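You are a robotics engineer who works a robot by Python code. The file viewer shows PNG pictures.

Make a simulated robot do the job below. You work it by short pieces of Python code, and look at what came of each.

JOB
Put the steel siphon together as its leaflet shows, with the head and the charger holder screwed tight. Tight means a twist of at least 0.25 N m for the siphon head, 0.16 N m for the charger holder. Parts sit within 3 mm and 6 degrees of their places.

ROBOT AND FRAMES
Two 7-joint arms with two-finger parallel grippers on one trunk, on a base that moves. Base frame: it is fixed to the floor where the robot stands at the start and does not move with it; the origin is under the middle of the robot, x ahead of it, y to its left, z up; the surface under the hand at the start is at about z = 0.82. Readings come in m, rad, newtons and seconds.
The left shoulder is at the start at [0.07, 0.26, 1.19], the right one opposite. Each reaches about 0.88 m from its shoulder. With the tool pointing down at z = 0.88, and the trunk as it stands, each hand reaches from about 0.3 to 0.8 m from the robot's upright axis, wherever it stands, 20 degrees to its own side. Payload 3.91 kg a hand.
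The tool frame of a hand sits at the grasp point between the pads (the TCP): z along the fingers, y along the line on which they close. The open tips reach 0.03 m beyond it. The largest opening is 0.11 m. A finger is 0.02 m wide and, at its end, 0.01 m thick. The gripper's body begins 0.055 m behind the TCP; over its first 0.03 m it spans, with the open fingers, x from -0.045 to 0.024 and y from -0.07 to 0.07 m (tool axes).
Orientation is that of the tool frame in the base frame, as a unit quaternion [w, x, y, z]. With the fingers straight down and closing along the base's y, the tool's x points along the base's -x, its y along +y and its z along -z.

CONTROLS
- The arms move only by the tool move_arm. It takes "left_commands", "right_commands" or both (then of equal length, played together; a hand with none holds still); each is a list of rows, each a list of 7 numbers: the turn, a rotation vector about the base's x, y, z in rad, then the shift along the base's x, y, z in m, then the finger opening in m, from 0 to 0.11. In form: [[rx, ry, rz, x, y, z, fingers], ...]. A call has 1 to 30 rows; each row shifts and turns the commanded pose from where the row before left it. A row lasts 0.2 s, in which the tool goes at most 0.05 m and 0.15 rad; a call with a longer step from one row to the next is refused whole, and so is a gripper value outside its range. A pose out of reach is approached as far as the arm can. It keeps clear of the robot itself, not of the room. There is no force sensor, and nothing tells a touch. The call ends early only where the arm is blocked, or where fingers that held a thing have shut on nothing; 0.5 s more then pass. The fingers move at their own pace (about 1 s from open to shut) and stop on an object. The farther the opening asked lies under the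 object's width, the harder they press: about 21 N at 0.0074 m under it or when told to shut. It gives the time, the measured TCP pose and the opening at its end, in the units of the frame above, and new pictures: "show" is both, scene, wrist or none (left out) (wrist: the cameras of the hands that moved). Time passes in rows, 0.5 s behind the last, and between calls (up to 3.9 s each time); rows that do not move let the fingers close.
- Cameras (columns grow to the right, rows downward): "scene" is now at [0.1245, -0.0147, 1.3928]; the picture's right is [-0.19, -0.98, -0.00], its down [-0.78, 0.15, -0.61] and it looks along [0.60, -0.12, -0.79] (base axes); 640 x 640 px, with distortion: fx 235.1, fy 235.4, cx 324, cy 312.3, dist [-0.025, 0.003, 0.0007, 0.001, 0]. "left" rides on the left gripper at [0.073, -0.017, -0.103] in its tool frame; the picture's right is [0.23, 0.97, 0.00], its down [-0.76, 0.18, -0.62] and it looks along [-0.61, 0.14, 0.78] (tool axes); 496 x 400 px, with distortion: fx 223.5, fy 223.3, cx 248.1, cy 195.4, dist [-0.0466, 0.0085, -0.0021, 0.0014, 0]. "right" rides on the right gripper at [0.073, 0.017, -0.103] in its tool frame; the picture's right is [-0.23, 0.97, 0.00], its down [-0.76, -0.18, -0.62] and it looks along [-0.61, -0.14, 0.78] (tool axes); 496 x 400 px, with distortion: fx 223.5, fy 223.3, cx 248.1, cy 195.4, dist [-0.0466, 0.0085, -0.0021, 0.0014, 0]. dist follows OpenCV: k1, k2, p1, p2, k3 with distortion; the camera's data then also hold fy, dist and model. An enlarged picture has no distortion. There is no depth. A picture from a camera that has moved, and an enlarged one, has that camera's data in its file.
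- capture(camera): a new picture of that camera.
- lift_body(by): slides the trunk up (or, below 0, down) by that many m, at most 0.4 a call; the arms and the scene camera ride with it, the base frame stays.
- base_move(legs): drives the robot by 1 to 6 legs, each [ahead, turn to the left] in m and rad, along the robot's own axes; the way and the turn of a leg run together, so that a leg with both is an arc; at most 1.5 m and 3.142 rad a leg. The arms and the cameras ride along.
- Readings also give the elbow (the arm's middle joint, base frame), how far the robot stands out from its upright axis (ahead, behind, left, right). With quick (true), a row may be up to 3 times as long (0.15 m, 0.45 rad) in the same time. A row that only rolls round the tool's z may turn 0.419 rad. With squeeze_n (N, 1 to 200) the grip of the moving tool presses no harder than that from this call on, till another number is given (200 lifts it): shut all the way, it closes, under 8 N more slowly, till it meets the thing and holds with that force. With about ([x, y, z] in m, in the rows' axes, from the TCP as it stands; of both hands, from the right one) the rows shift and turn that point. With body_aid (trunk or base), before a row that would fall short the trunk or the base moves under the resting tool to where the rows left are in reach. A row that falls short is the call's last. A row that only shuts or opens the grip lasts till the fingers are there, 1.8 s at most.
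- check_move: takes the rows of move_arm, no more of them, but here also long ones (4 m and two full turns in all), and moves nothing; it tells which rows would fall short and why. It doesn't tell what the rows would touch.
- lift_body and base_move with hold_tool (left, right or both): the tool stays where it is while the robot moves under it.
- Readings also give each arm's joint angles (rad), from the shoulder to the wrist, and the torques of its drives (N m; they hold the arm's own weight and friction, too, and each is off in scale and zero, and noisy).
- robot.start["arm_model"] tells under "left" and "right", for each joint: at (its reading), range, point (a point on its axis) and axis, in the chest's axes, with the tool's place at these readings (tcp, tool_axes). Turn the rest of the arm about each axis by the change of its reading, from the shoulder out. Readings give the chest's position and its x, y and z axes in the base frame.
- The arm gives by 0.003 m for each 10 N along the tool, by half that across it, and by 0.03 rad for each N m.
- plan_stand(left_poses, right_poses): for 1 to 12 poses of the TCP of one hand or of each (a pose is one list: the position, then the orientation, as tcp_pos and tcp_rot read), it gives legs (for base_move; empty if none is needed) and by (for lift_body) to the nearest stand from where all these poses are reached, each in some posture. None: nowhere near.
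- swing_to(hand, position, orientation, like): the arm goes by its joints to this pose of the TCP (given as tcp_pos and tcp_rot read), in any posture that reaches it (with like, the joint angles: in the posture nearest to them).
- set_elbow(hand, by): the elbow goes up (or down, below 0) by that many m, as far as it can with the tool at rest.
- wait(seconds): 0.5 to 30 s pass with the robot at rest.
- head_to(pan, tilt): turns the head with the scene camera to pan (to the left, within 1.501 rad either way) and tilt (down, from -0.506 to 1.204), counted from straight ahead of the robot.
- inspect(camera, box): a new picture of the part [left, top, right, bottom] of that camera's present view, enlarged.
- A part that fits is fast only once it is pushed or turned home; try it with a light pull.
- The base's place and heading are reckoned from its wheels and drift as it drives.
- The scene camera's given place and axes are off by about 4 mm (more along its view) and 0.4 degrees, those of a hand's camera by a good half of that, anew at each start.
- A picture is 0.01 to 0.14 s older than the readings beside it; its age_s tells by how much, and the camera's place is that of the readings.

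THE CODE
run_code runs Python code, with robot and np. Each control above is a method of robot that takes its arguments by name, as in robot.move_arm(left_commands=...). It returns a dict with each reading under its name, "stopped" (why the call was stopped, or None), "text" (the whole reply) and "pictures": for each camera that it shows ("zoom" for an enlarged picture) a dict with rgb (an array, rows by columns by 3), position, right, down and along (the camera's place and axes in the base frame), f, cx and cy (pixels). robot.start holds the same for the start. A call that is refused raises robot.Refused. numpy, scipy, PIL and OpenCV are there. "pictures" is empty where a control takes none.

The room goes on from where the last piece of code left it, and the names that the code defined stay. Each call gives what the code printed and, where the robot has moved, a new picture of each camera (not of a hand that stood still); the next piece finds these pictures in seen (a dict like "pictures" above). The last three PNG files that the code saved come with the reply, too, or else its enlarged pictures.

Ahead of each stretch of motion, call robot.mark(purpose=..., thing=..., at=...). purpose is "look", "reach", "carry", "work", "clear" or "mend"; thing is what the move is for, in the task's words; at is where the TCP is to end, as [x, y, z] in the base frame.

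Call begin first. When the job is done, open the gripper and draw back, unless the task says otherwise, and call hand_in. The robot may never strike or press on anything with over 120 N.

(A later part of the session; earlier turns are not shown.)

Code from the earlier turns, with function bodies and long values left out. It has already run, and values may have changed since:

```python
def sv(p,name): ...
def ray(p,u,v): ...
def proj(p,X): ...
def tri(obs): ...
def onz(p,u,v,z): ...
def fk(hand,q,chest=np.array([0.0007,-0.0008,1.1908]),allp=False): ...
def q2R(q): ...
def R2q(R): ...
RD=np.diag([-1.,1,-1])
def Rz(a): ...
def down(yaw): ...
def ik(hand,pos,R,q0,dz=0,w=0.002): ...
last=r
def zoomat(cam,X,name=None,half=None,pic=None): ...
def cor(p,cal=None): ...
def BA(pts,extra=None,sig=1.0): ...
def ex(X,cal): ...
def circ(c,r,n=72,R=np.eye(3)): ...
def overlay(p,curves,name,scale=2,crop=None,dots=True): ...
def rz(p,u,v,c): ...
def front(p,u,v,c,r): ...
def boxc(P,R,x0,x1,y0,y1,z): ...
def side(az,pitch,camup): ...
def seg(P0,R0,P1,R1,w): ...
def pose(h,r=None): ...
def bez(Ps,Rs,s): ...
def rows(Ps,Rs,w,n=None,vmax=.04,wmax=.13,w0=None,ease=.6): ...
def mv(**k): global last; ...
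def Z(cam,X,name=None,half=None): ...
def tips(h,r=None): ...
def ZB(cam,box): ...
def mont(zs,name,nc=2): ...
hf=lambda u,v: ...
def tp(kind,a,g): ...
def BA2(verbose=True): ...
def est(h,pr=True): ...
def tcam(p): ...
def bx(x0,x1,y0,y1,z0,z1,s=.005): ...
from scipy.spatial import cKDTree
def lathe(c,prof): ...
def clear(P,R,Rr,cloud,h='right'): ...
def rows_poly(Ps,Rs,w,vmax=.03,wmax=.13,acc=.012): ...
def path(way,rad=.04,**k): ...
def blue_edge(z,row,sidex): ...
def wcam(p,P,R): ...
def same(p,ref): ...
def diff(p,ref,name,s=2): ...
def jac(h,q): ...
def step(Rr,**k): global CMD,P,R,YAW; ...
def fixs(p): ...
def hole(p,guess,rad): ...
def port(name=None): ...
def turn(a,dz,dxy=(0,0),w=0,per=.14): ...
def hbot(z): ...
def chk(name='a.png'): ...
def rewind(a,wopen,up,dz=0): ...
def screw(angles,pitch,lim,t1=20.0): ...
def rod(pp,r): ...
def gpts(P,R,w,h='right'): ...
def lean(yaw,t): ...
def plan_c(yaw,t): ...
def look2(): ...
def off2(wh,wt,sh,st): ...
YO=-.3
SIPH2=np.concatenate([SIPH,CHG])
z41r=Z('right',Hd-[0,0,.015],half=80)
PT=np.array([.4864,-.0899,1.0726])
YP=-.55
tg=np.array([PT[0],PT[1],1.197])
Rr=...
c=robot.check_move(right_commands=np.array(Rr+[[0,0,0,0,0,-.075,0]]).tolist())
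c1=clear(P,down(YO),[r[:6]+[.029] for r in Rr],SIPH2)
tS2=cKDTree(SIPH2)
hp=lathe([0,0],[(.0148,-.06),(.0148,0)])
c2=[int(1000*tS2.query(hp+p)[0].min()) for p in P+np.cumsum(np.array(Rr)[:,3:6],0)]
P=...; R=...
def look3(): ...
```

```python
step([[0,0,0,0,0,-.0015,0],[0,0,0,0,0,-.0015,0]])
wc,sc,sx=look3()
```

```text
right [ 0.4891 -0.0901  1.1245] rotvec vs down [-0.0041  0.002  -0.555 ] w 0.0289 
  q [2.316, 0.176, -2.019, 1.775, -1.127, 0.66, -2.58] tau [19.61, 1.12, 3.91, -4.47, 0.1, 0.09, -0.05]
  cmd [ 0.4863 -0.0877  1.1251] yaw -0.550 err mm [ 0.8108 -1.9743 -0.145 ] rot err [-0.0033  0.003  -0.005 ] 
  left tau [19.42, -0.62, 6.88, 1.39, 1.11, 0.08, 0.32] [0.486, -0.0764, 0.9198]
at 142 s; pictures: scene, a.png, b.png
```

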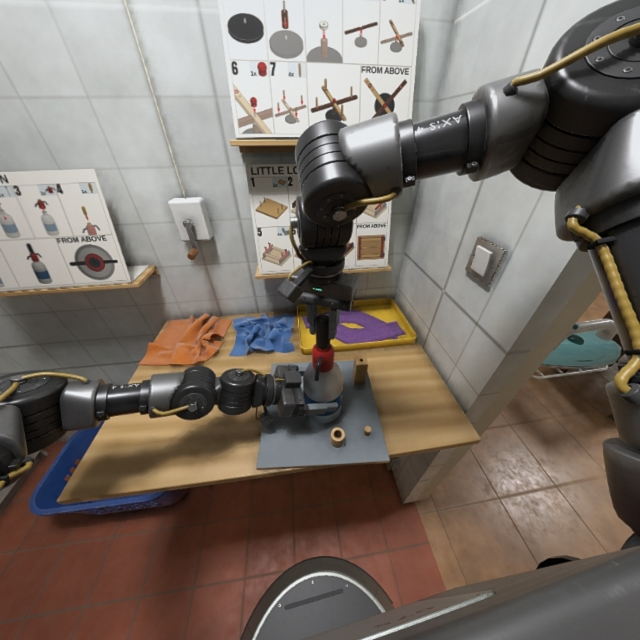

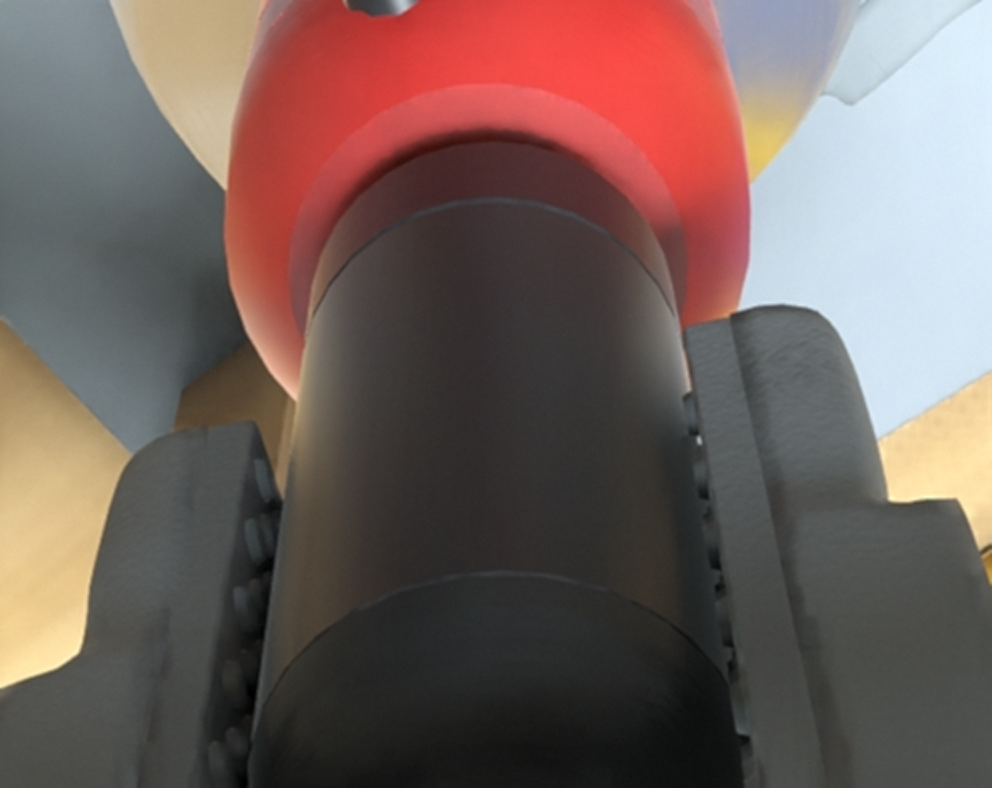

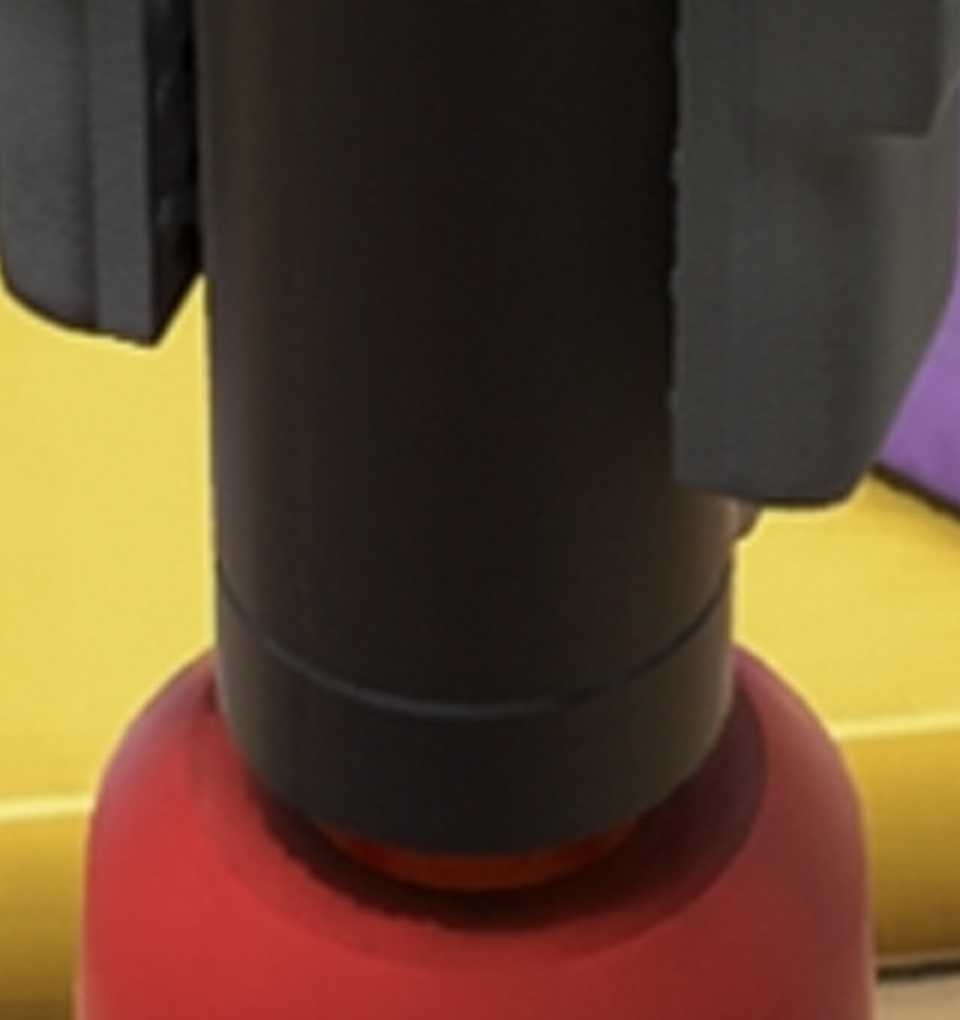

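```python
step([[0,0,0,-.0002,0,-.0015,0],[0,0,0,-.0002,0,-.001,0]])
if last['right_joint torques'][0]>18.4: step([[0,0,0,0,0,-.0015,0]])
wc,sc,sx=look3();z43s=sc;z43r=wc
```

```text
right [ 0.4866 -0.0896  1.1242] rotvec vs down [ 0.     0.    -0.555] w 0.0289 
  q [2.314, 0.178, -2.018, 1.778, -1.126, 0.654, -2.576] tau [17.73, 1.28, 3.91, -3.36, 0.29, 0.0, 0.05]
  cmd [ 0.4859 -0.0877  1.1226] yaw -0.550 err mm [ 0.6958 -2.0787  1.3842] rot err [ 0.     0.    -0.005] 
  left tau [19.99, -1.54, 6.74, 0.5, 0.99, 0.38, 0.43] [0.4858, -0.0765, 0.9198]
at 142 s; pictures: scene, a.png, b.png
```

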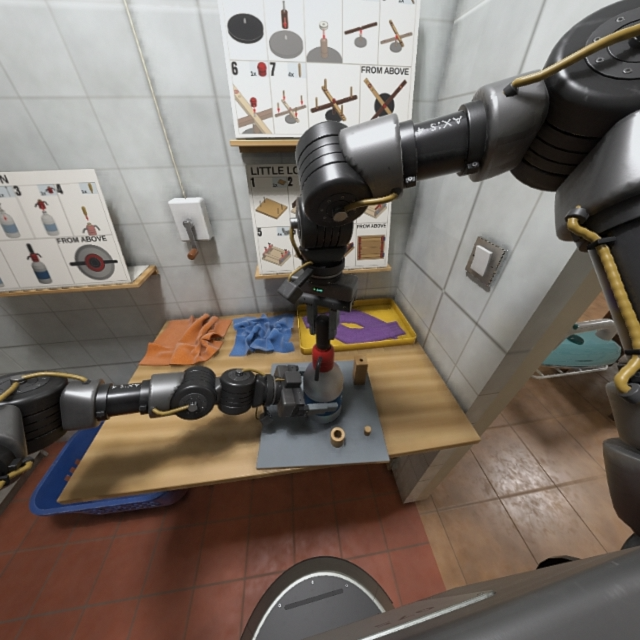

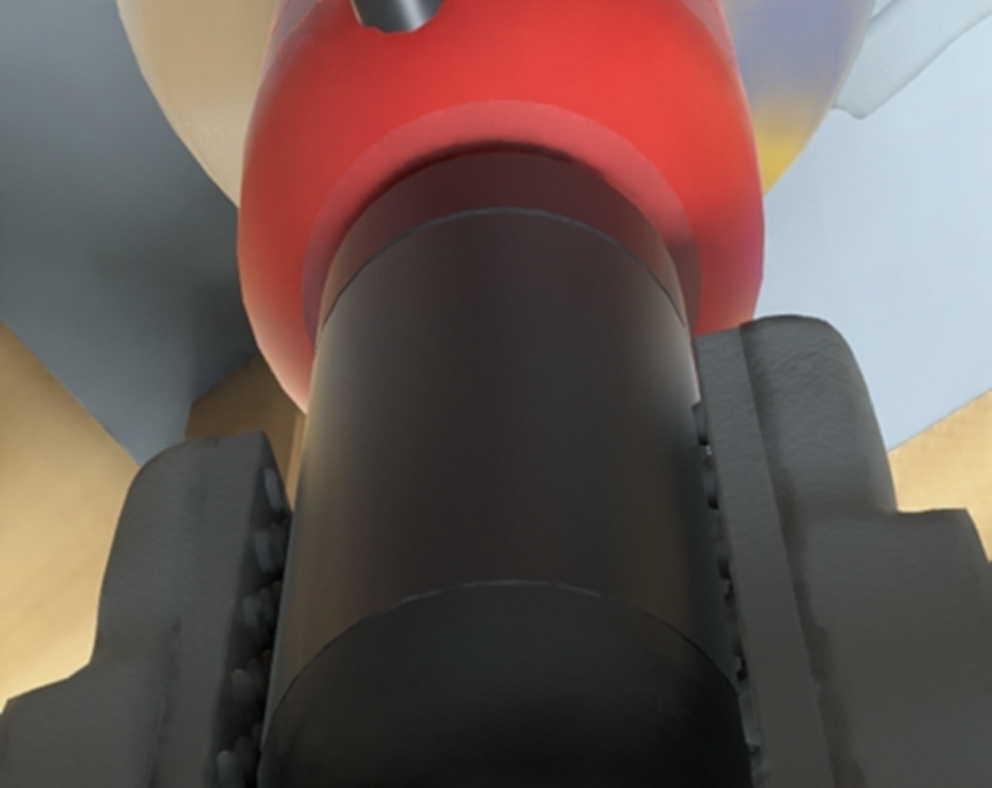

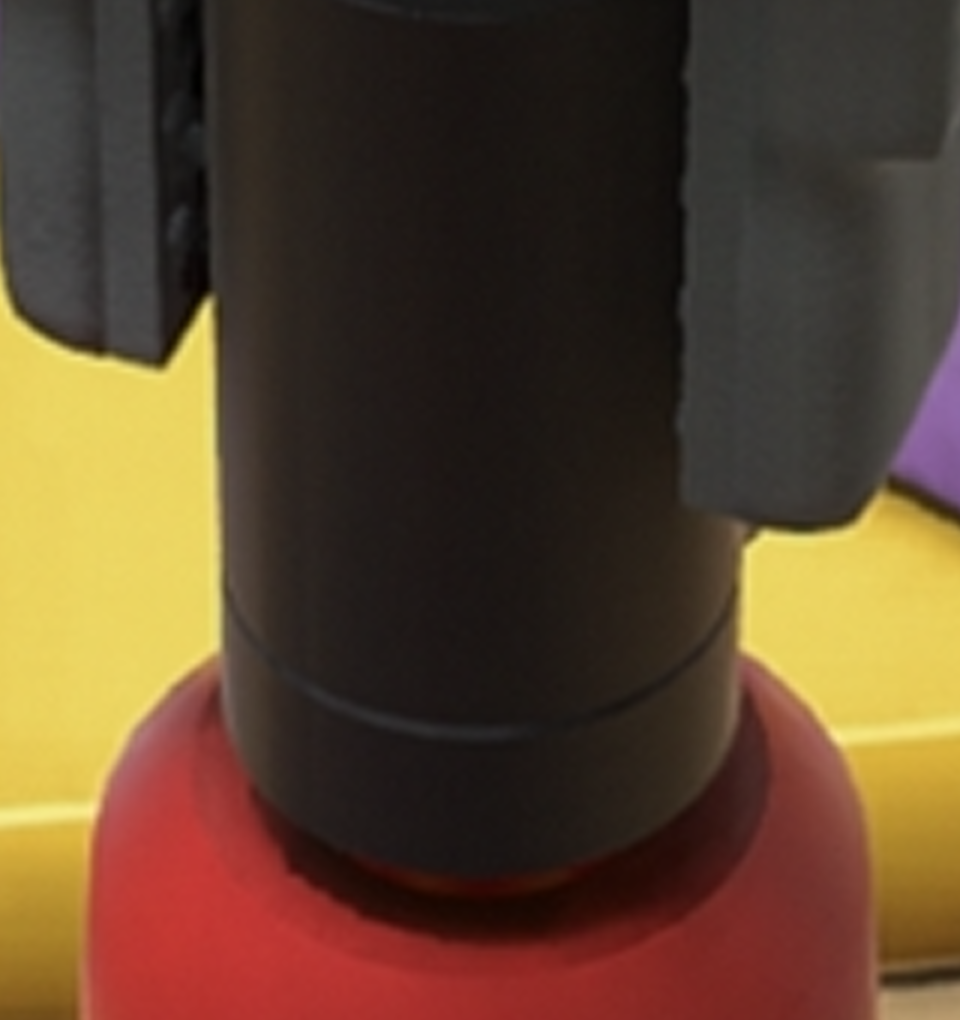

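```python
def chk(name=None): return None
robot.mark(purpose='work',thing='charger holder',at=[PT[0],PT[1],1.12])
screw([1.34,1.34,1.34,.74,.74],.0017,.12,t1=18.3)
wc,sc,sx=look3()
```

```text
right [ 0.4861 -0.0892  1.124 ] rotvec vs down [-0.0023 -0.0023 -1.8962] w 0.0289 
  q [2.269, 0.192, -1.941, 1.768, -1.218, 0.627, -1.258] tau [18.41, 0.82, 4.82, -2.95, 0.31, 0.2, 0.02]
  cmd [ 0.4859 -0.0877  1.1224] yaw -1.890 err mm [ 0.0118 -1.9868  2.071 ] rot err [-0.0028  0.0004 -0.0062] 
  left tau [20.31, -1.33, 6.52, 0.88, 0.87, 0.03, 0.5] [0.4858, -0.0763, 0.9199]
right [ 0.487  -0.0893  1.1234] rotvec vs down [0.0031 0.0061 3.0476] w 0.0289 
  q [2.279, 0.187, -1.962, 1.77, -1.192, 0.635, 0.086] tau [18.42, 0.55, 4.59, -3.25, 0.5, 0.37, 0.06]
  cmd [ 0.4859 -0.0877  1.122 ] yaw -3.230 err mm [ 0.5165 -1.2384  2.1774] rot err [-0.0039  0.0022 -0.0056] 
  left tau [19.9, -1.0, 6.79, 1.23, 0.92, 0.12, 0.49] [0.4852, -0.0763, 0.92]
right [ 0.4869 -0.0894  1.123 ] rotvec vs down [0.     0.     1.7081] w 0.0289 
  q [2.26, 0.195, -1.93, 1.77, -1.227, 0.62, 1.421] tau [17.9, 0.16, 4.76, -3.16, 0.48, 0.3, 0.04]
  cmd [ 0.4859 -0.0877  1.1216] yaw -4.570 err mm [ 0.2948 -1.2338  2.0613] rot err [ 0.      0.     -0.0051] 
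  left tau [19.3, -1.41, 6.9, 0.46, 1.19, 0.18, 0.4] [0.4851, -0.0764, 0.9199]
right [ 0.4871 -0.0893  1.1229] rotvec vs down [-0.0021  0.      0.9676] w 0.0289 
  q [2.257, 0.197, -1.92, 1.768, -1.237, 0.616, 2.159] tau [19.76, 0.89, 5.3, -3.31, 0.26, 0.27, 0.04]
  cmd [ 0.4859 -0.0877  1.1215] yaw -5.310 err mm [ 0.3041 -1.038   2.187 ] rot err [-0.0018 -0.0009 -0.0056] 
  left tau [19.78, -1.55, 6.9, -0.08, 1.01, -0.11, 0.42] [0.4851, -0.0763, 0.9199]
right [ 0.4864 -0.0892  1.1247] rotvec vs down [-0.004  -0.002   0.2366] w 0.0289 
  q [2.241, 0.199, -1.899, 1.763, -1.265, 0.607, 2.885] tau [18.67, -0.18, 5.23, -2.95, 0.59, 0.25, 0.06]
  cmd [ 0.4859 -0.0877  1.1209] yaw -6.041 err mm [ 0.244  -0.9997  2.8157] rot err [-0.0037 -0.0025 -0.0056] 
  left tau [19.47, -1.27, 6.92, 0.72, 1.14, 0.1, 0.36] [0.4851, -0.0762, 0.92]
at 152 s; pictures: scene, right, a.png, b.png
```

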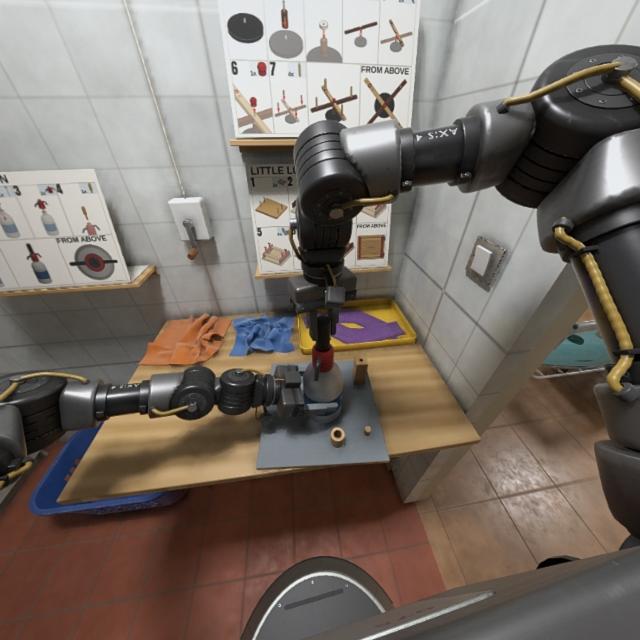

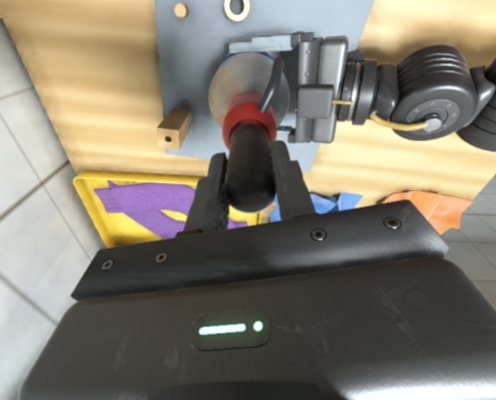

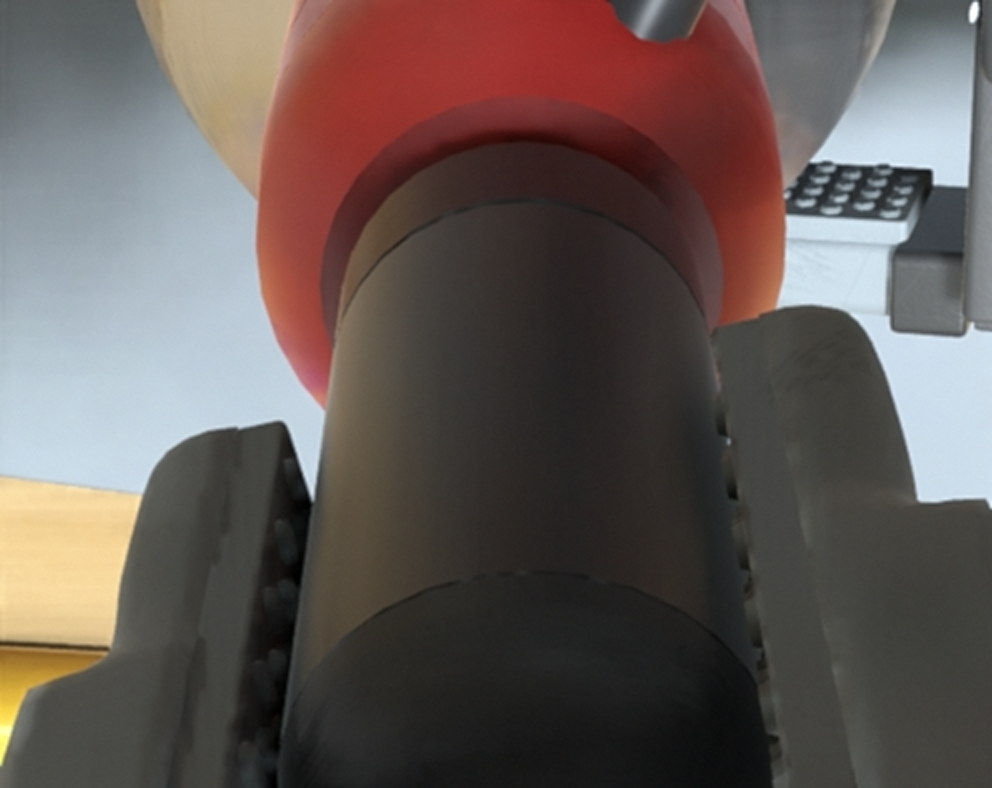

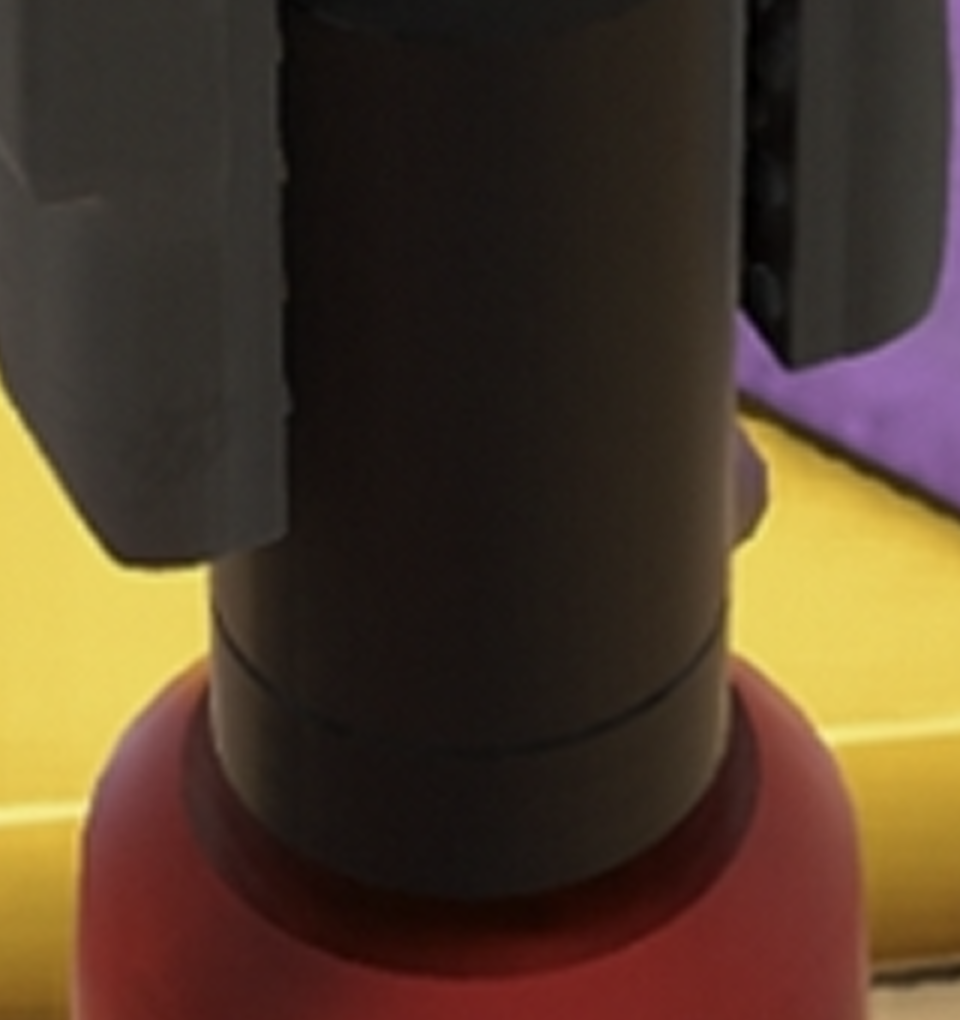

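```python
def regrip():
    Rr=[[0,0,0,0,0,.0015,0]]+rewind(5.66,.05,0)
    c=robot.check_move(right_commands=np.array(Rr).tolist());print(len(Rr),c['text'])
    if 'every row' not in c['text']: return False
    robot.mark(purpose='reach',thing='charger holder',at=P.tolist())
    step(Rr);return True
regrip();wc,sc,sx=look3()
zr=Z('right',P-[0,0,.02],half=80);diff(zr,z41r,'c.png')
```

```text
17 every row is in reach
right [ 0.4859 -0.0876  1.1253] rotvec vs down [ 0.004  -0.006  -0.3885] w 0.05 
  q [2.48, 0.087, -2.3, 1.827, -0.747, 0.73, -2.615] tau [19.05, 1.92, 2.8, -4.86, 0.05, 0.22, -0.04]
  cmd [ 0.4859 -0.0877  1.1224] yaw -0.381 err mm [-0.4289 -0.1225  2.0471] rot err [ 0.0028 -0.0067 -0.0075] 
  left tau [19.79, -0.5, 6.97, 1.24, 1.12, 0.13, 0.34] [0.4852, -0.0764, 0.9199]
at 156 s; pictures: scene, right, a.png, b.png, c.png
```

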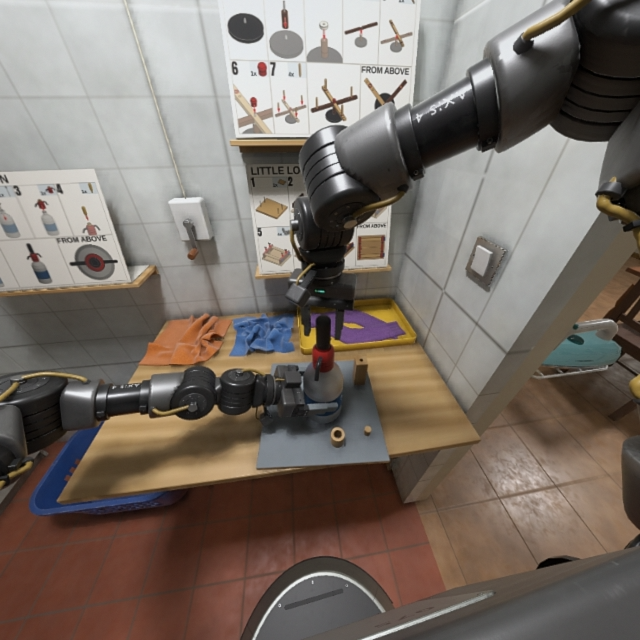

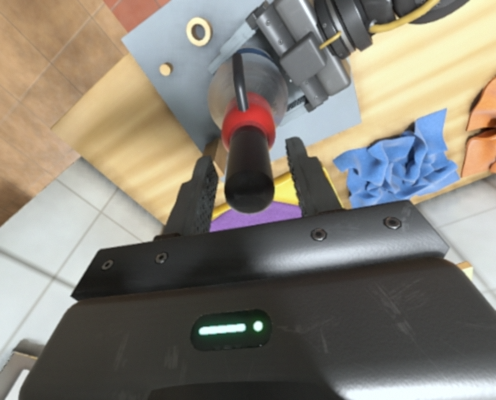

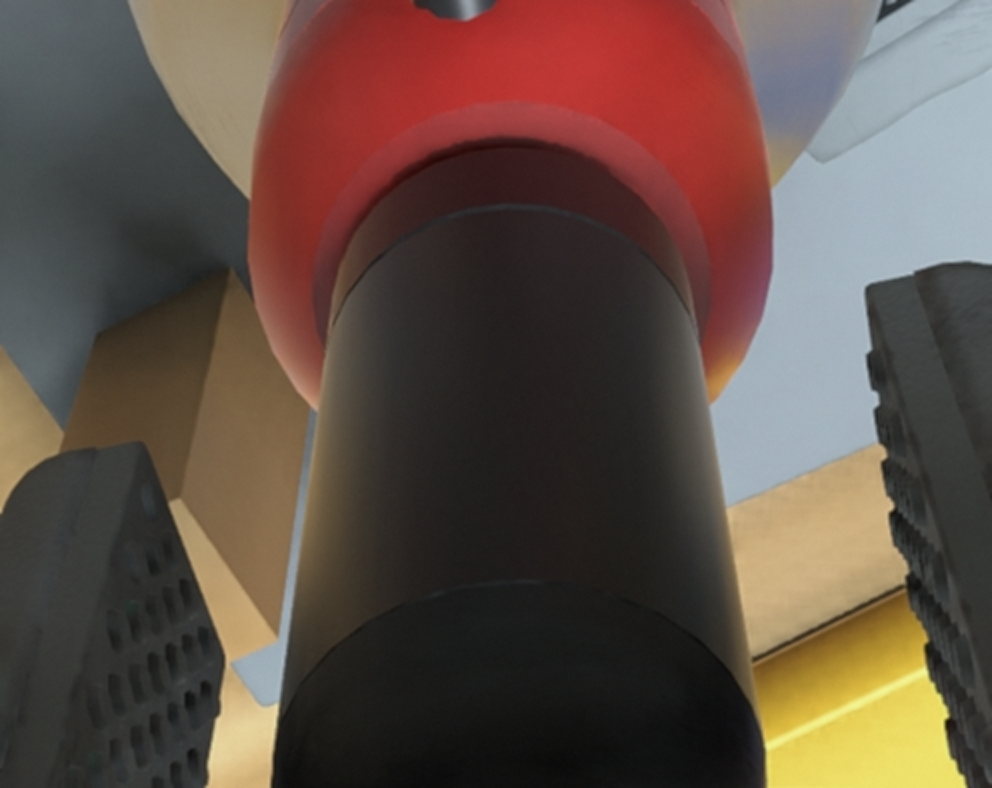

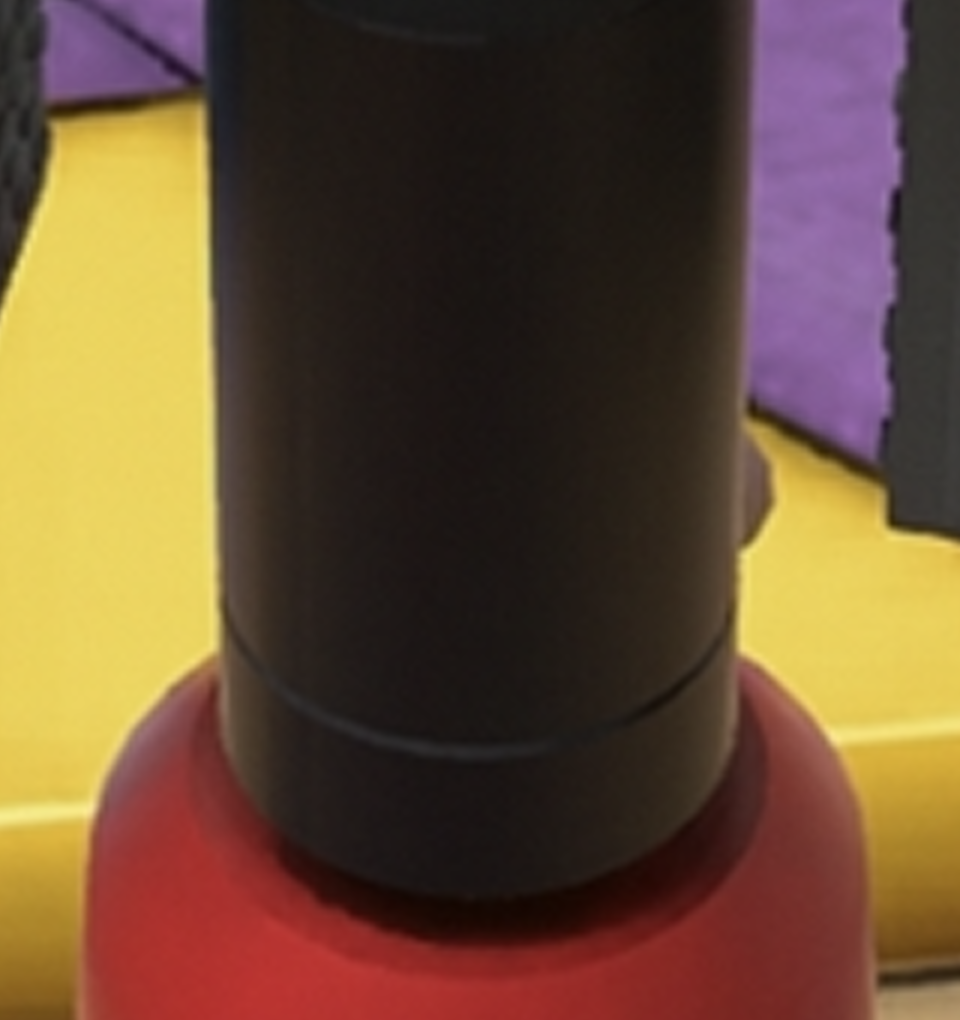

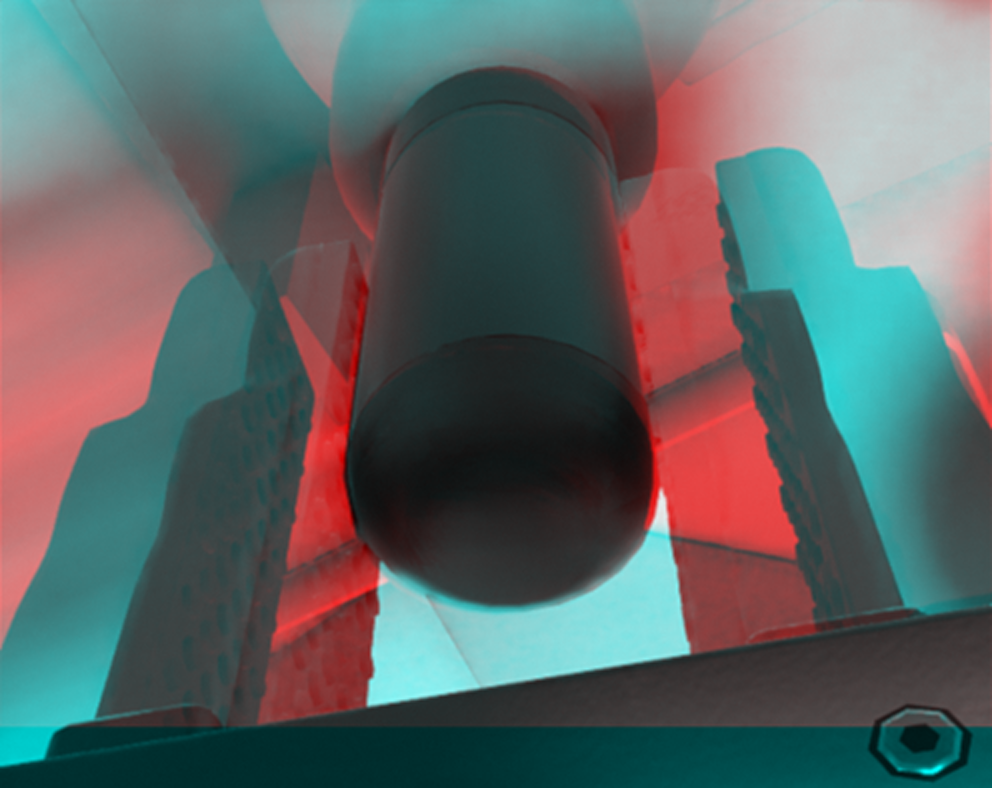

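```python
CMD=P.copy()
step([[0,0,0,0,0,0,0]],squeeze_n=16)
robot.mark(purpose='work',thing='charger holder',at=[PT[0],PT[1],1.122])
screw([.59]*10,.0015,.115,t1=19.0)
wc,sc,sx=look3()
```

```text
right [ 0.4853 -0.0879  1.1249] rotvec vs down [ 0.     -0.006  -0.3865] w 0.0296 
  q [2.48, 0.086, -2.302, 1.826, -0.749, 0.73, -2.618] tau [18.64, 1.76, 3.5, -5.06, 0.52, 0.24, 0.01]
  cmd [ 0.4855 -0.0879  1.1244] yaw -0.381 err mm [-0.2298 -0.4436 -0.4721] rot err [-0.0011 -0.0059 -0.0056] 
  left tau [19.23, -1.03, 7.08, 1.15, 1.12, 0.12, 0.39] [0.4852, -0.0762, 0.9199]
right [ 0.4854 -0.0883  1.1247] rotvec vs down [-0.0021 -0.0062 -0.9765] w 0.0296 
  q [2.435, 0.117, -2.22, 1.815, -0.86, 0.71, -2.065] tau [19.16, 2.42, 3.32, -4.21, 0.0, 0.28, 0.01]
  cmd [ 0.4855 -0.0879  1.1244] yaw -0.971 err mm [ 0.1307 -0.5914 -0.6081] rot err [-0.0046 -0.0044 -0.0055] 
  left tau [19.32, -0.75, 7.05, 0.97, 1.13, 0.09, 0.42] [0.4852, -0.0764, 0.9199]
right [ 0.4856 -0.0881  1.1246] rotvec vs down [ 0.     -0.0089 -1.568 ] w 0.0296 
  q [2.398, 0.136, -2.159, 1.803, -0.948, 0.696, -1.504] tau [18.58, 2.22, 3.85, -4.62, 0.01, 0.34, 0.03]
  cmd [ 0.4855 -0.0879  1.1242] yaw -1.561 err mm [ 0.5999 -1.0232 -0.7476] rot err [-0.0056 -0.0057 -0.007 ] 
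  left tau [20.22, -1.46, 6.9, 0.65, 0.92, 0.04, 0.45] [0.4851, -0.0764, 0.9199]
right [ 0.4865 -0.0887  1.1227] rotvec vs down [-0.0049 -0.0024 -2.1561] w 0.0296 
  q [2.349, 0.159, -2.079, 1.789, -1.052, 0.674, -0.951] tau [20.89, 1.46, 4.63, -4.93, 0.12, 0.2, -0.03]
  cmd [ 0.4855 -0.0879  1.1242] yaw -2.151 err mm [ 0.8241 -0.8926 -1.1075] rot err [-0.0037  0.0026 -0.0051] 
  left tau [19.7, -1.51, 6.83, 0.25, 1.04, 0.1, 0.46] [0.4852, -0.0763, 0.9199]
right [ 0.4867 -0.089   1.1225] rotvec vs down [-0.0056 -0.0028 -2.7448] w 0.0296 
  q [2.311, 0.176, -2.014, 1.778, -1.131, 0.654, -0.386] tau [20.94, 1.8, 5.02, -4.6, -0.03, 0.29, 0.01]
  cmd [ 0.4855 -0.0879  1.1235] yaw -2.741 err mm [ 0.9591 -0.9746 -0.5359] rot err [-0.0028  0.0035 -0.0038] 
  left tau [19.67, -1.17, 6.81, 0.18, 1.05, 0.08, 0.47] [0.4852, -0.0764, 0.9199]
right [ 0.4867 -0.0892  1.1224] rotvec vs down [0.0059 0.0059 2.9452] w 0.0296 
  q [2.272, 0.192, -1.955, 1.768, -1.203, 0.634, 0.187] tau [20.37, 1.13, 4.79, -3.47, 0.17, 0.24, -0.05]
  cmd [ 0.4855 -0.0879  1.1227] yaw -3.331 err mm [ 0.9189 -1.6765 -0.0946] rot err [-0.0036  0.0044 -0.0069] 
  left tau [19.95, -0.89, 6.79, 1.0, 1.03, 0.06, 0.43] [0.4852, -0.0763, 0.9199]
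right [ 0.4864 -0.0888  1.1223] rotvec vs down [0.0051 0.0025 2.3557] w 0.0296 
  q [2.265, 0.192, -1.943, 1.765, -1.215, 0.628, 0.773] tau [17.61, 0.16, 4.54, -2.64, 0.64, 0.21, 0.05]
  cmd [ 0.4855 -0.0879  1.1222] yaw -3.921 err mm [ 0.5591 -1.0575  0.4365] rot err [-0.0003  0.0045 -0.0065] 
  left tau [19.92, -1.84, 7.02, 0.84, 1.03, 0.27, 0.46] [0.4851, -0.0761, 0.9199]
right [ 0.4877 -0.0896  1.1238] rotvec vs down [0.0046 0.0023 1.7677] w 0.0296 
  q [2.265, 0.194, -1.946, 1.77, -1.208, 0.627, 1.363] tau [18.84, -0.06, 4.47, -3.9, 0.23, -0.08, -0.01]
  cmd [ 0.4855 -0.0879  1.1225] yaw -4.511 err mm [ 1.1258 -1.6215  0.5416] rot err [ 0.001   0.0044 -0.0044] 
  left tau [20.24, -1.87, 6.9, 0.84, 0.93, 0.14, 0.46] [0.4852, -0.0762, 0.9199]
right [ 0.4877 -0.0892  1.1238] rotvec vs down [0.0021 0.     1.1766] w 0.0296 
  q [2.257, 0.197, -1.93, 1.766, -1.227, 0.62, 1.948] tau [19.77, 0.23, 5.15, -4.45, 0.36, -0.11, 0.03]
  cmd [ 0.4855 -0.0879  1.1224] yaw -5.101 err mm [ 1.645  -1.0808  0.9075] rot err [ 0.0017  0.0011 -0.0056] 
  left tau [19.13, -1.78, 7.18, 1.09, 1.17, 0.39, 0.28] [0.4853, -0.0761, 0.92]
right [ 0.4876 -0.0894  1.1236] rotvec vs down [0.0041 0.     0.5841] w 0.0296 
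  q [2.251, 0.201, -1.92, 1.768, -1.236, 0.614, 2.541] tau [18.66, 1.06, 4.6, -3.49, 0.42, -0.24, 0.03]
  cmd [ 0.4855 -0.0879  1.122 ] yaw -5.691 err mm [ 1.3985 -1.6244  0.7133] rot err [ 0.0038  0.0012 -0.0081] 
  left tau [18.94, -1.33, 7.07, 1.25, 1.28, 0.5, 0.3] [0.4853, -0.0762, 0.9199]
right [ 0.4872 -0.0895  1.1234] rotvec vs down [ 0.     -0.002   0.2385] w 0.0296 
  q [2.234, 0.206, -1.894, 1.768, -1.265, 0.599, 2.882] tau [18.84, 0.71, 4.95, -3.38, 0.24, 0.09, 0.02]
  cmd [ 0.4855 -0.0879  1.122 ] yaw -6.040 err mm [ 1.0559 -1.4826  0.8524] rot err [ 0.0002 -0.002  -0.0046] 
  left tau [20.02, -2.1, 6.62, 0.97, 1.01, 0.06, 0.42] [0.4853, -0.0762, 0.9199]
at 170 s; pictures: scene, right, a.png, b.png
```

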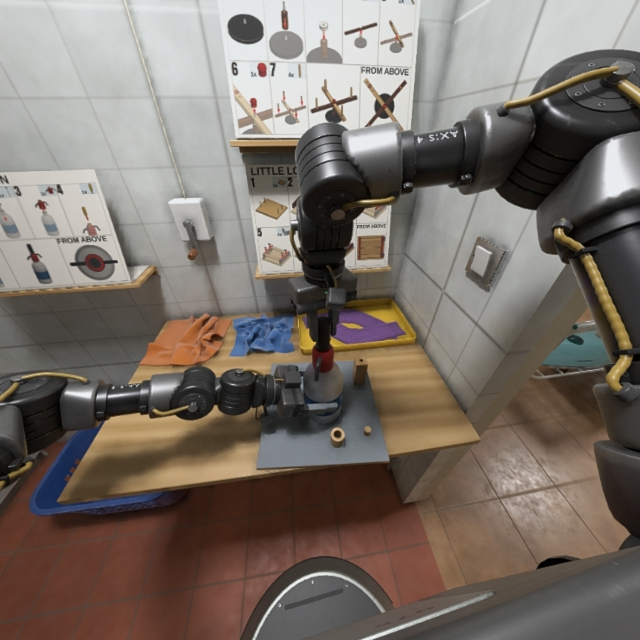

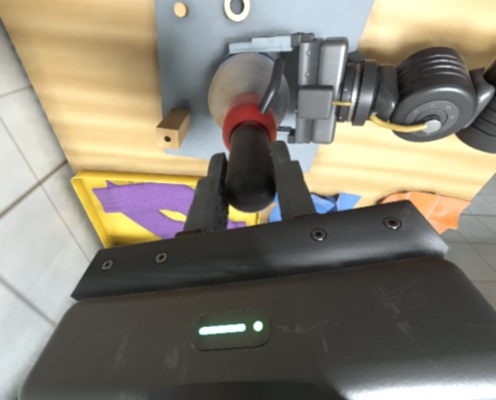

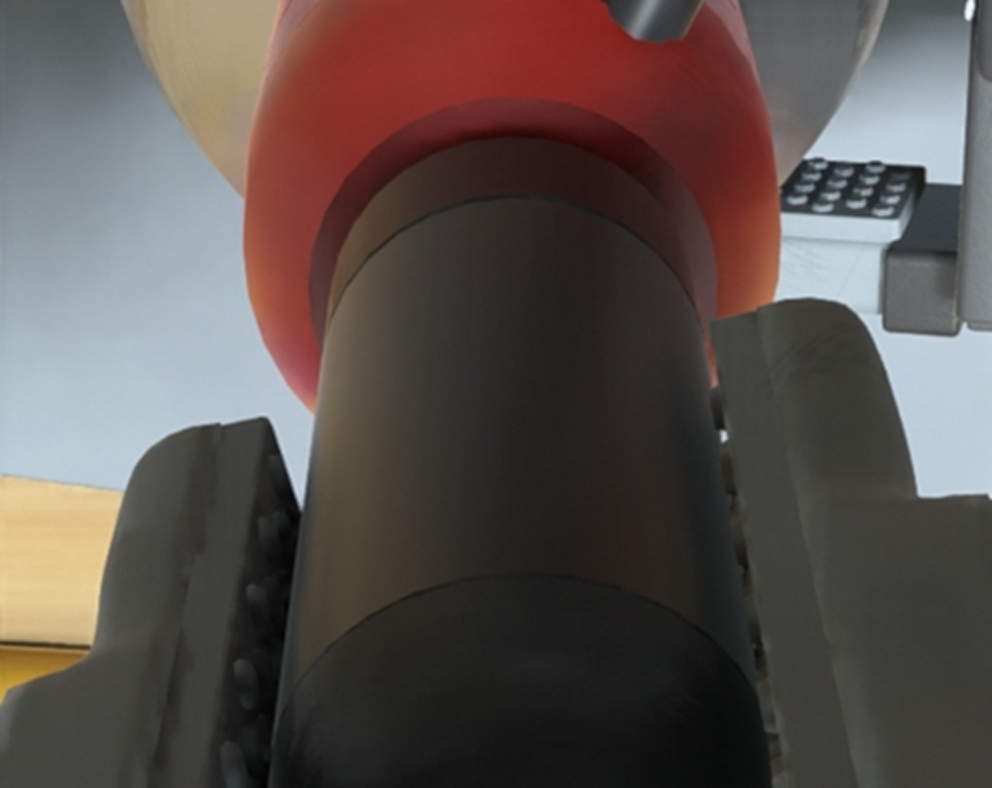

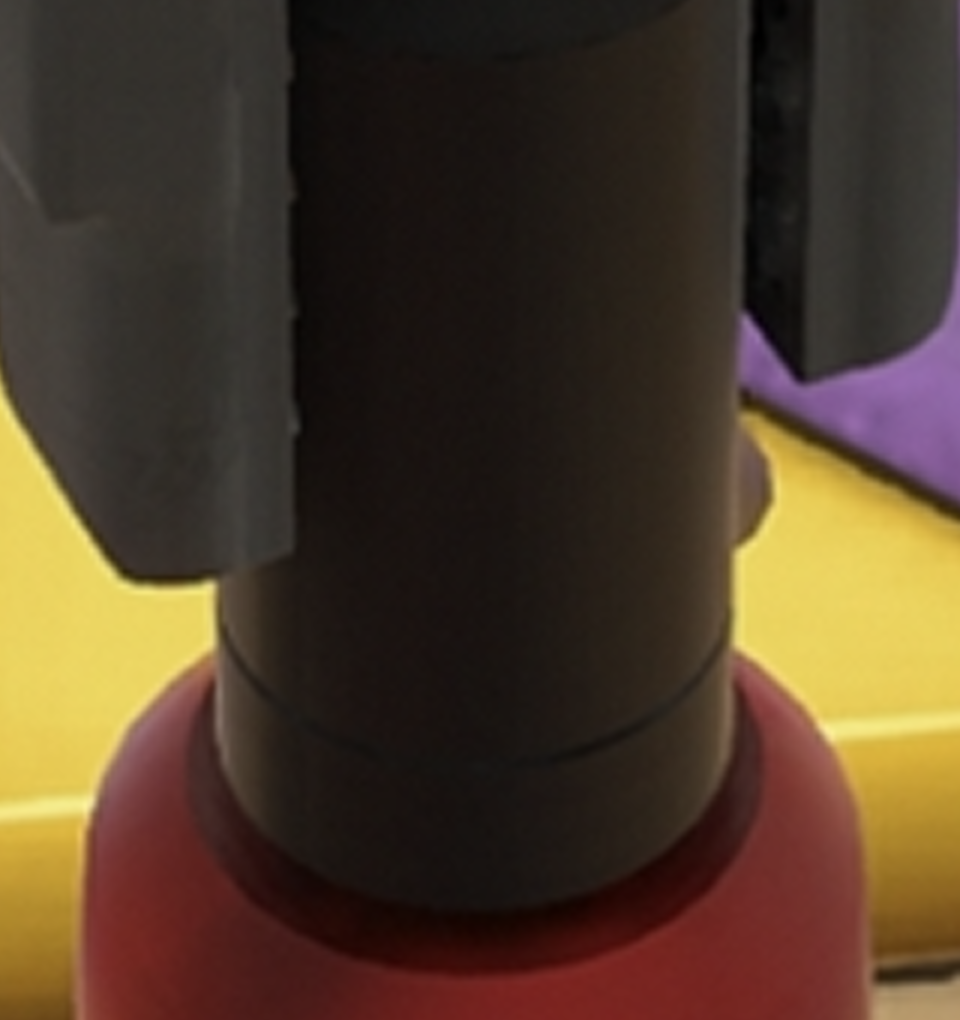

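```python
if regrip():
    zr=Z('right',P-[0,0,.02],half=80);diff(zr,z41r,'c.png')
    if np.linalg.norm(P[:2]-[.486,-.0888])<.002:
        CMD=P.copy()
        step([[0,0,0,0,0,0,0]])
        robot.mark(purpose='work',thing='charger holder',at=[PT[0],PT[1],1.122])
        screw([.445]*13,.0015,.105,t1=19.3)
wc,sc,sx=look3()
```

```text
17 every row is in reach
right [ 0.486  -0.09    1.1237] rotvec vs down [ 0.002  -0.008  -0.3803] w 0.0493 
  q [2.478, 0.091, -2.3, 1.827, -0.749, 0.724, -2.625] tau [18.88, 1.92, 2.75, -5.2, 0.04, 0.24, -0.01]
  cmd [ 0.4855 -0.0879  1.1235] yaw -0.380 err mm [ 0.4017 -1.4708  0.0927] rot err [ 0.0005 -0.0082 -0.0003] 
  left tau [19.8, -0.57, 7.04, 1.15, 1.07, 0.1, 0.36] [0.4853, -0.0763, 0.9198]
right [ 0.4864 -0.09    1.1241] rotvec vs down [ 0.      0.     -0.3885] w 0.0292 
  q [2.477, 0.089, -2.3, 1.82, -0.752, 0.735, -2.621] tau [16.76, 2.33, 2.48, -4.32, 0.24, 0.43, -0.04]
  cmd [ 0.4859 -0.0893  1.1236] yaw -0.380 err mm [ 0.5054 -0.3316 -0.1001] rot err [ 0.      0.     -0.0085] 
  left tau [19.8, -1.1, 6.73, 1.14, 1.1, 0.17, 0.46] [0.4852, -0.0763, 0.9198]
right [ 0.4864 -0.09    1.124 ] rotvec vs down [ 0.      0.0021 -0.8297] w 0.0292 
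  q [2.443, 0.113, -2.238, 1.815, -0.838, 0.719, -2.206] tau [18.25, 2.42, 3.5, -4.65, 0.06, 0.22, 0.04]
  cmd [ 0.4859 -0.0893  1.1243] yaw -0.825 err mm [ 0.2741 -0.494  -0.3545] rot err [ 0.0008  0.0018 -0.0047] 
  left tau [19.27, -0.91, 6.73, 0.73, 1.25, 0.19, 0.37] [0.4852, -0.0763, 0.9198]
right [ 0.4864 -0.0899  1.1239] rotvec vs down [ 0.0021  0.     -1.2798] w 0.0292 
  q [2.421, 0.127, -2.201, 1.81, -0.888, 0.707, -1.773] tau [19.55, 1.7, 3.45, -4.28, 0.1, 0.29, 0.03]
  cmd [ 0.4859 -0.0893  1.1245] yaw -1.270 err mm [ 0.7088 -0.4076 -0.6793] rot err [ 0.0016 -0.0012 -0.0098] 
  left tau [19.99, -1.45, 6.98, 1.04, 0.89, 0.03, 0.43] [0.4852, -0.0763, 0.9198]
right [ 0.487  -0.0894  1.1241] rotvec vs down [-0.     -0.     -1.7237] w 0.0292 
  q [2.386, 0.147, -2.138, 1.799, -0.97, 0.691, -1.358] tau [22.26, 2.2, 4.76, -5.53, -0.04, 0.22, -0.03]
  cmd [ 0.4859 -0.0893  1.1243] yaw -1.715 err mm [ 0.6454  0.221  -0.0607] rot err [ 0.      0.     -0.0087] 
  left tau [19.93, -0.85, 6.64, 0.97, 0.92, -0.04, 0.46] [0.4853, -0.0763, 0.9198]
right [ 0.487  -0.0893  1.1239] rotvec vs down [-0.     -0.     -2.1678] w 0.0292 
  q [2.349, 0.164, -2.077, 1.792, -1.049, 0.672, -0.935] tau [20.61, 2.52, 4.87, -4.63, 0.15, 0.08, 0.05]
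  cmd [ 0.4859 -0.0893  1.1233] yaw -2.160 err mm [0.5233 0.1147 0.2778] rot err [ 0.      0.     -0.0078] 
  left tau [19.52, -1.13, 6.74, 0.43, 1.14, 0.24, 0.44] [0.4853, -0.0763, 0.9198]
right [ 0.487  -0.0892  1.1238] rotvec vs down [ 0.0027 -0.0027 -2.6114] w 0.0292 
  q [2.323, 0.173, -2.033, 1.784, -1.103, 0.656, -0.51] tau [17.92, 0.04, 4.3, -3.91, 0.56, 0.22, -0.04]
  cmd [ 0.4859 -0.0893  1.1228] yaw -2.605 err mm [0.4732 0.3528 0.7626] rot err [-0.0014 -0.0025 -0.0064] 
  left tau [19.26, -1.32, 6.84, 0.87, 1.28, 0.32, 0.38] [0.4853, -0.0762, 0.9198]
right [ 0.4868 -0.0893  1.1237] rotvec vs down [ 0.0031 -0.     -3.0536] w 0.0292 
  q [2.286, 0.188, -1.974, 1.777, -1.175, 0.634, -0.086] tau [18.2, 0.74, 4.45, -3.4, 0.33, 0.46, 0.03]
  cmd [ 0.4859 -0.0893  1.1231] yaw -3.050 err mm [ 0.3536  0.2136 -0.0392] rot err [ 0.0001 -0.002  -0.0036] 
  left tau [19.2, -1.56, 6.92, 0.6, 1.32, 0.24, 0.38] [0.4853, -0.0762, 0.9198]
right [ 0.4869 -0.0894  1.1236] rotvec vs down [-0.0028  0.      2.7837] w 0.0292 
  q [2.26, 0.195, -1.932, 1.77, -1.223, 0.618, 0.347] tau [19.82, 0.98, 5.65, -3.59, 0.59, 0.14, 0.03]
  cmd [ 0.4859 -0.0893  1.1233] yaw -3.495 err mm [ 0.8703  0.3946 -0.2143] rot err [-0.0004 -0.002  -0.0045] 
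  left tau [20.16, -1.77, 6.78, 0.81, 1.05, 0.15, 0.48] [0.4853, -0.0762, 0.9198]
right [ 0.4864 -0.0874  1.1235] rotvec vs down [-0.0025  0.0051  2.336 ] w 0.0292 
  q [2.262, 0.192, -1.932, 1.766, -1.229, 0.623, 0.792] tau [19.91, 0.0, 5.13, -4.02, 0.46, 0.18, 0.01]
  cmd [ 0.4859 -0.0893  1.1231] yaw -3.940 err mm [-0.2464  0.8713  0.1927] rot err [-0.0045 -0.0003 -0.0072] 
  left tau [19.35, -2.15, 6.89, 0.8, 1.06, 0.28, 0.5] [0.4853, -0.076, 0.9199]
right [ 0.4864 -0.0875  1.1234] rotvec vs down [-0.0023  0.      1.889 ] w 0.0292 
  q [2.271, 0.19, -1.948, 1.77, -1.208, 0.627, 1.244] tau [20.31, 0.33, 5.18, -4.12, 0.61, 0.32, 0.07]
  cmd [ 0.4859 -0.0893  1.1228] yaw -4.385 err mm [0.352  0.7292 0.4878] rot err [-0.0012 -0.0016 -0.0092] 
  left tau [18.95, -1.63, 7.28, 0.96, 1.27, 0.39, 0.36] [0.4853, -0.076, 0.9199]
right [ 0.4863 -0.0893  1.1235] rotvec vs down [ 0.     -0.0022  1.4463] w 0.0292 
  q [2.274, 0.194, -1.955, 1.775, -1.196, 0.627, 1.693] tau [19.0, 0.51, 4.38, -3.15, 0.31, 0.32, 0.03]
  cmd [ 0.4859 -0.0893  1.1224] yaw -4.830 err mm [ 0.0302 -0.2739  0.8942] rot err [ 0.0013 -0.0015 -0.0069] 
  left tau [19.12, -1.13, 7.07, 1.13, 1.25, 0.1, 0.44] [0.4853, -0.0761, 0.9198]
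right [ 0.486  -0.0892  1.1234] rotvec vs down [-0.0021 -0.0021  0.9989] w 0.0292 
  q [2.248, 0.202, -1.911, 1.772, -1.244, 0.607, 2.126] tau [18.31, 0.78, 4.85, -2.65, 0.29, 0.42, 0.02]
  cmd [ 0.4859 -0.0893  1.1224] yaw -5.275 err mm [-0.0496  0.3461  1.0827] rot err [-0.0008 -0.0027 -0.0093] 
  left tau [19.51, -1.46, 7.17, 1.02, 1.32, 0.04, 0.29] [0.4853, -0.0761, 0.9198]
right [ 0.4851 -0.0888  1.1225] rotvec vs down [-0.002 -0.002  0.553] w 0.0292 
  q [2.25, 0.197, -1.915, 1.766, -1.246, 0.611, 2.571] tau [20.38, 0.17, 5.26, -3.81, 0.52, 0.33, -0.04]
  cmd [ 0.4859 -0.0893  1.1225] yaw -5.720 err mm [-0.7638  0.5092  0.2021] rot err [-0.0014 -0.0025 -0.0102] 
  left tau [19.7, -1.64, 6.64, 1.11, 1.05, 0.06, 0.44] [0.4853, -0.0759, 0.9199]
right [ 0.4851 -0.0886  1.1224] rotvec vs down [-0.006  -0.002   0.2366] w 0.0292 
  q [2.232, 0.199, -1.89, 1.763, -1.274, 0.599, 2.883] tau [19.88, 0.28, 5.83, -3.94, 0.56, 0.27, 0.04]
  cmd [ 0.4859 -0.0893  1.1221] yaw -6.039 err mm [0.0287 0.4932 0.4762] rot err [-0.0057 -0.0027 -0.0076] 
  left tau [19.48, -1.51, 6.97, 0.8, 1.2, 0.16, 0.47] [0.4853, -0.0759, 0.9199]
at 190 s; pictures: scene, c.png, a.png, b.png
```

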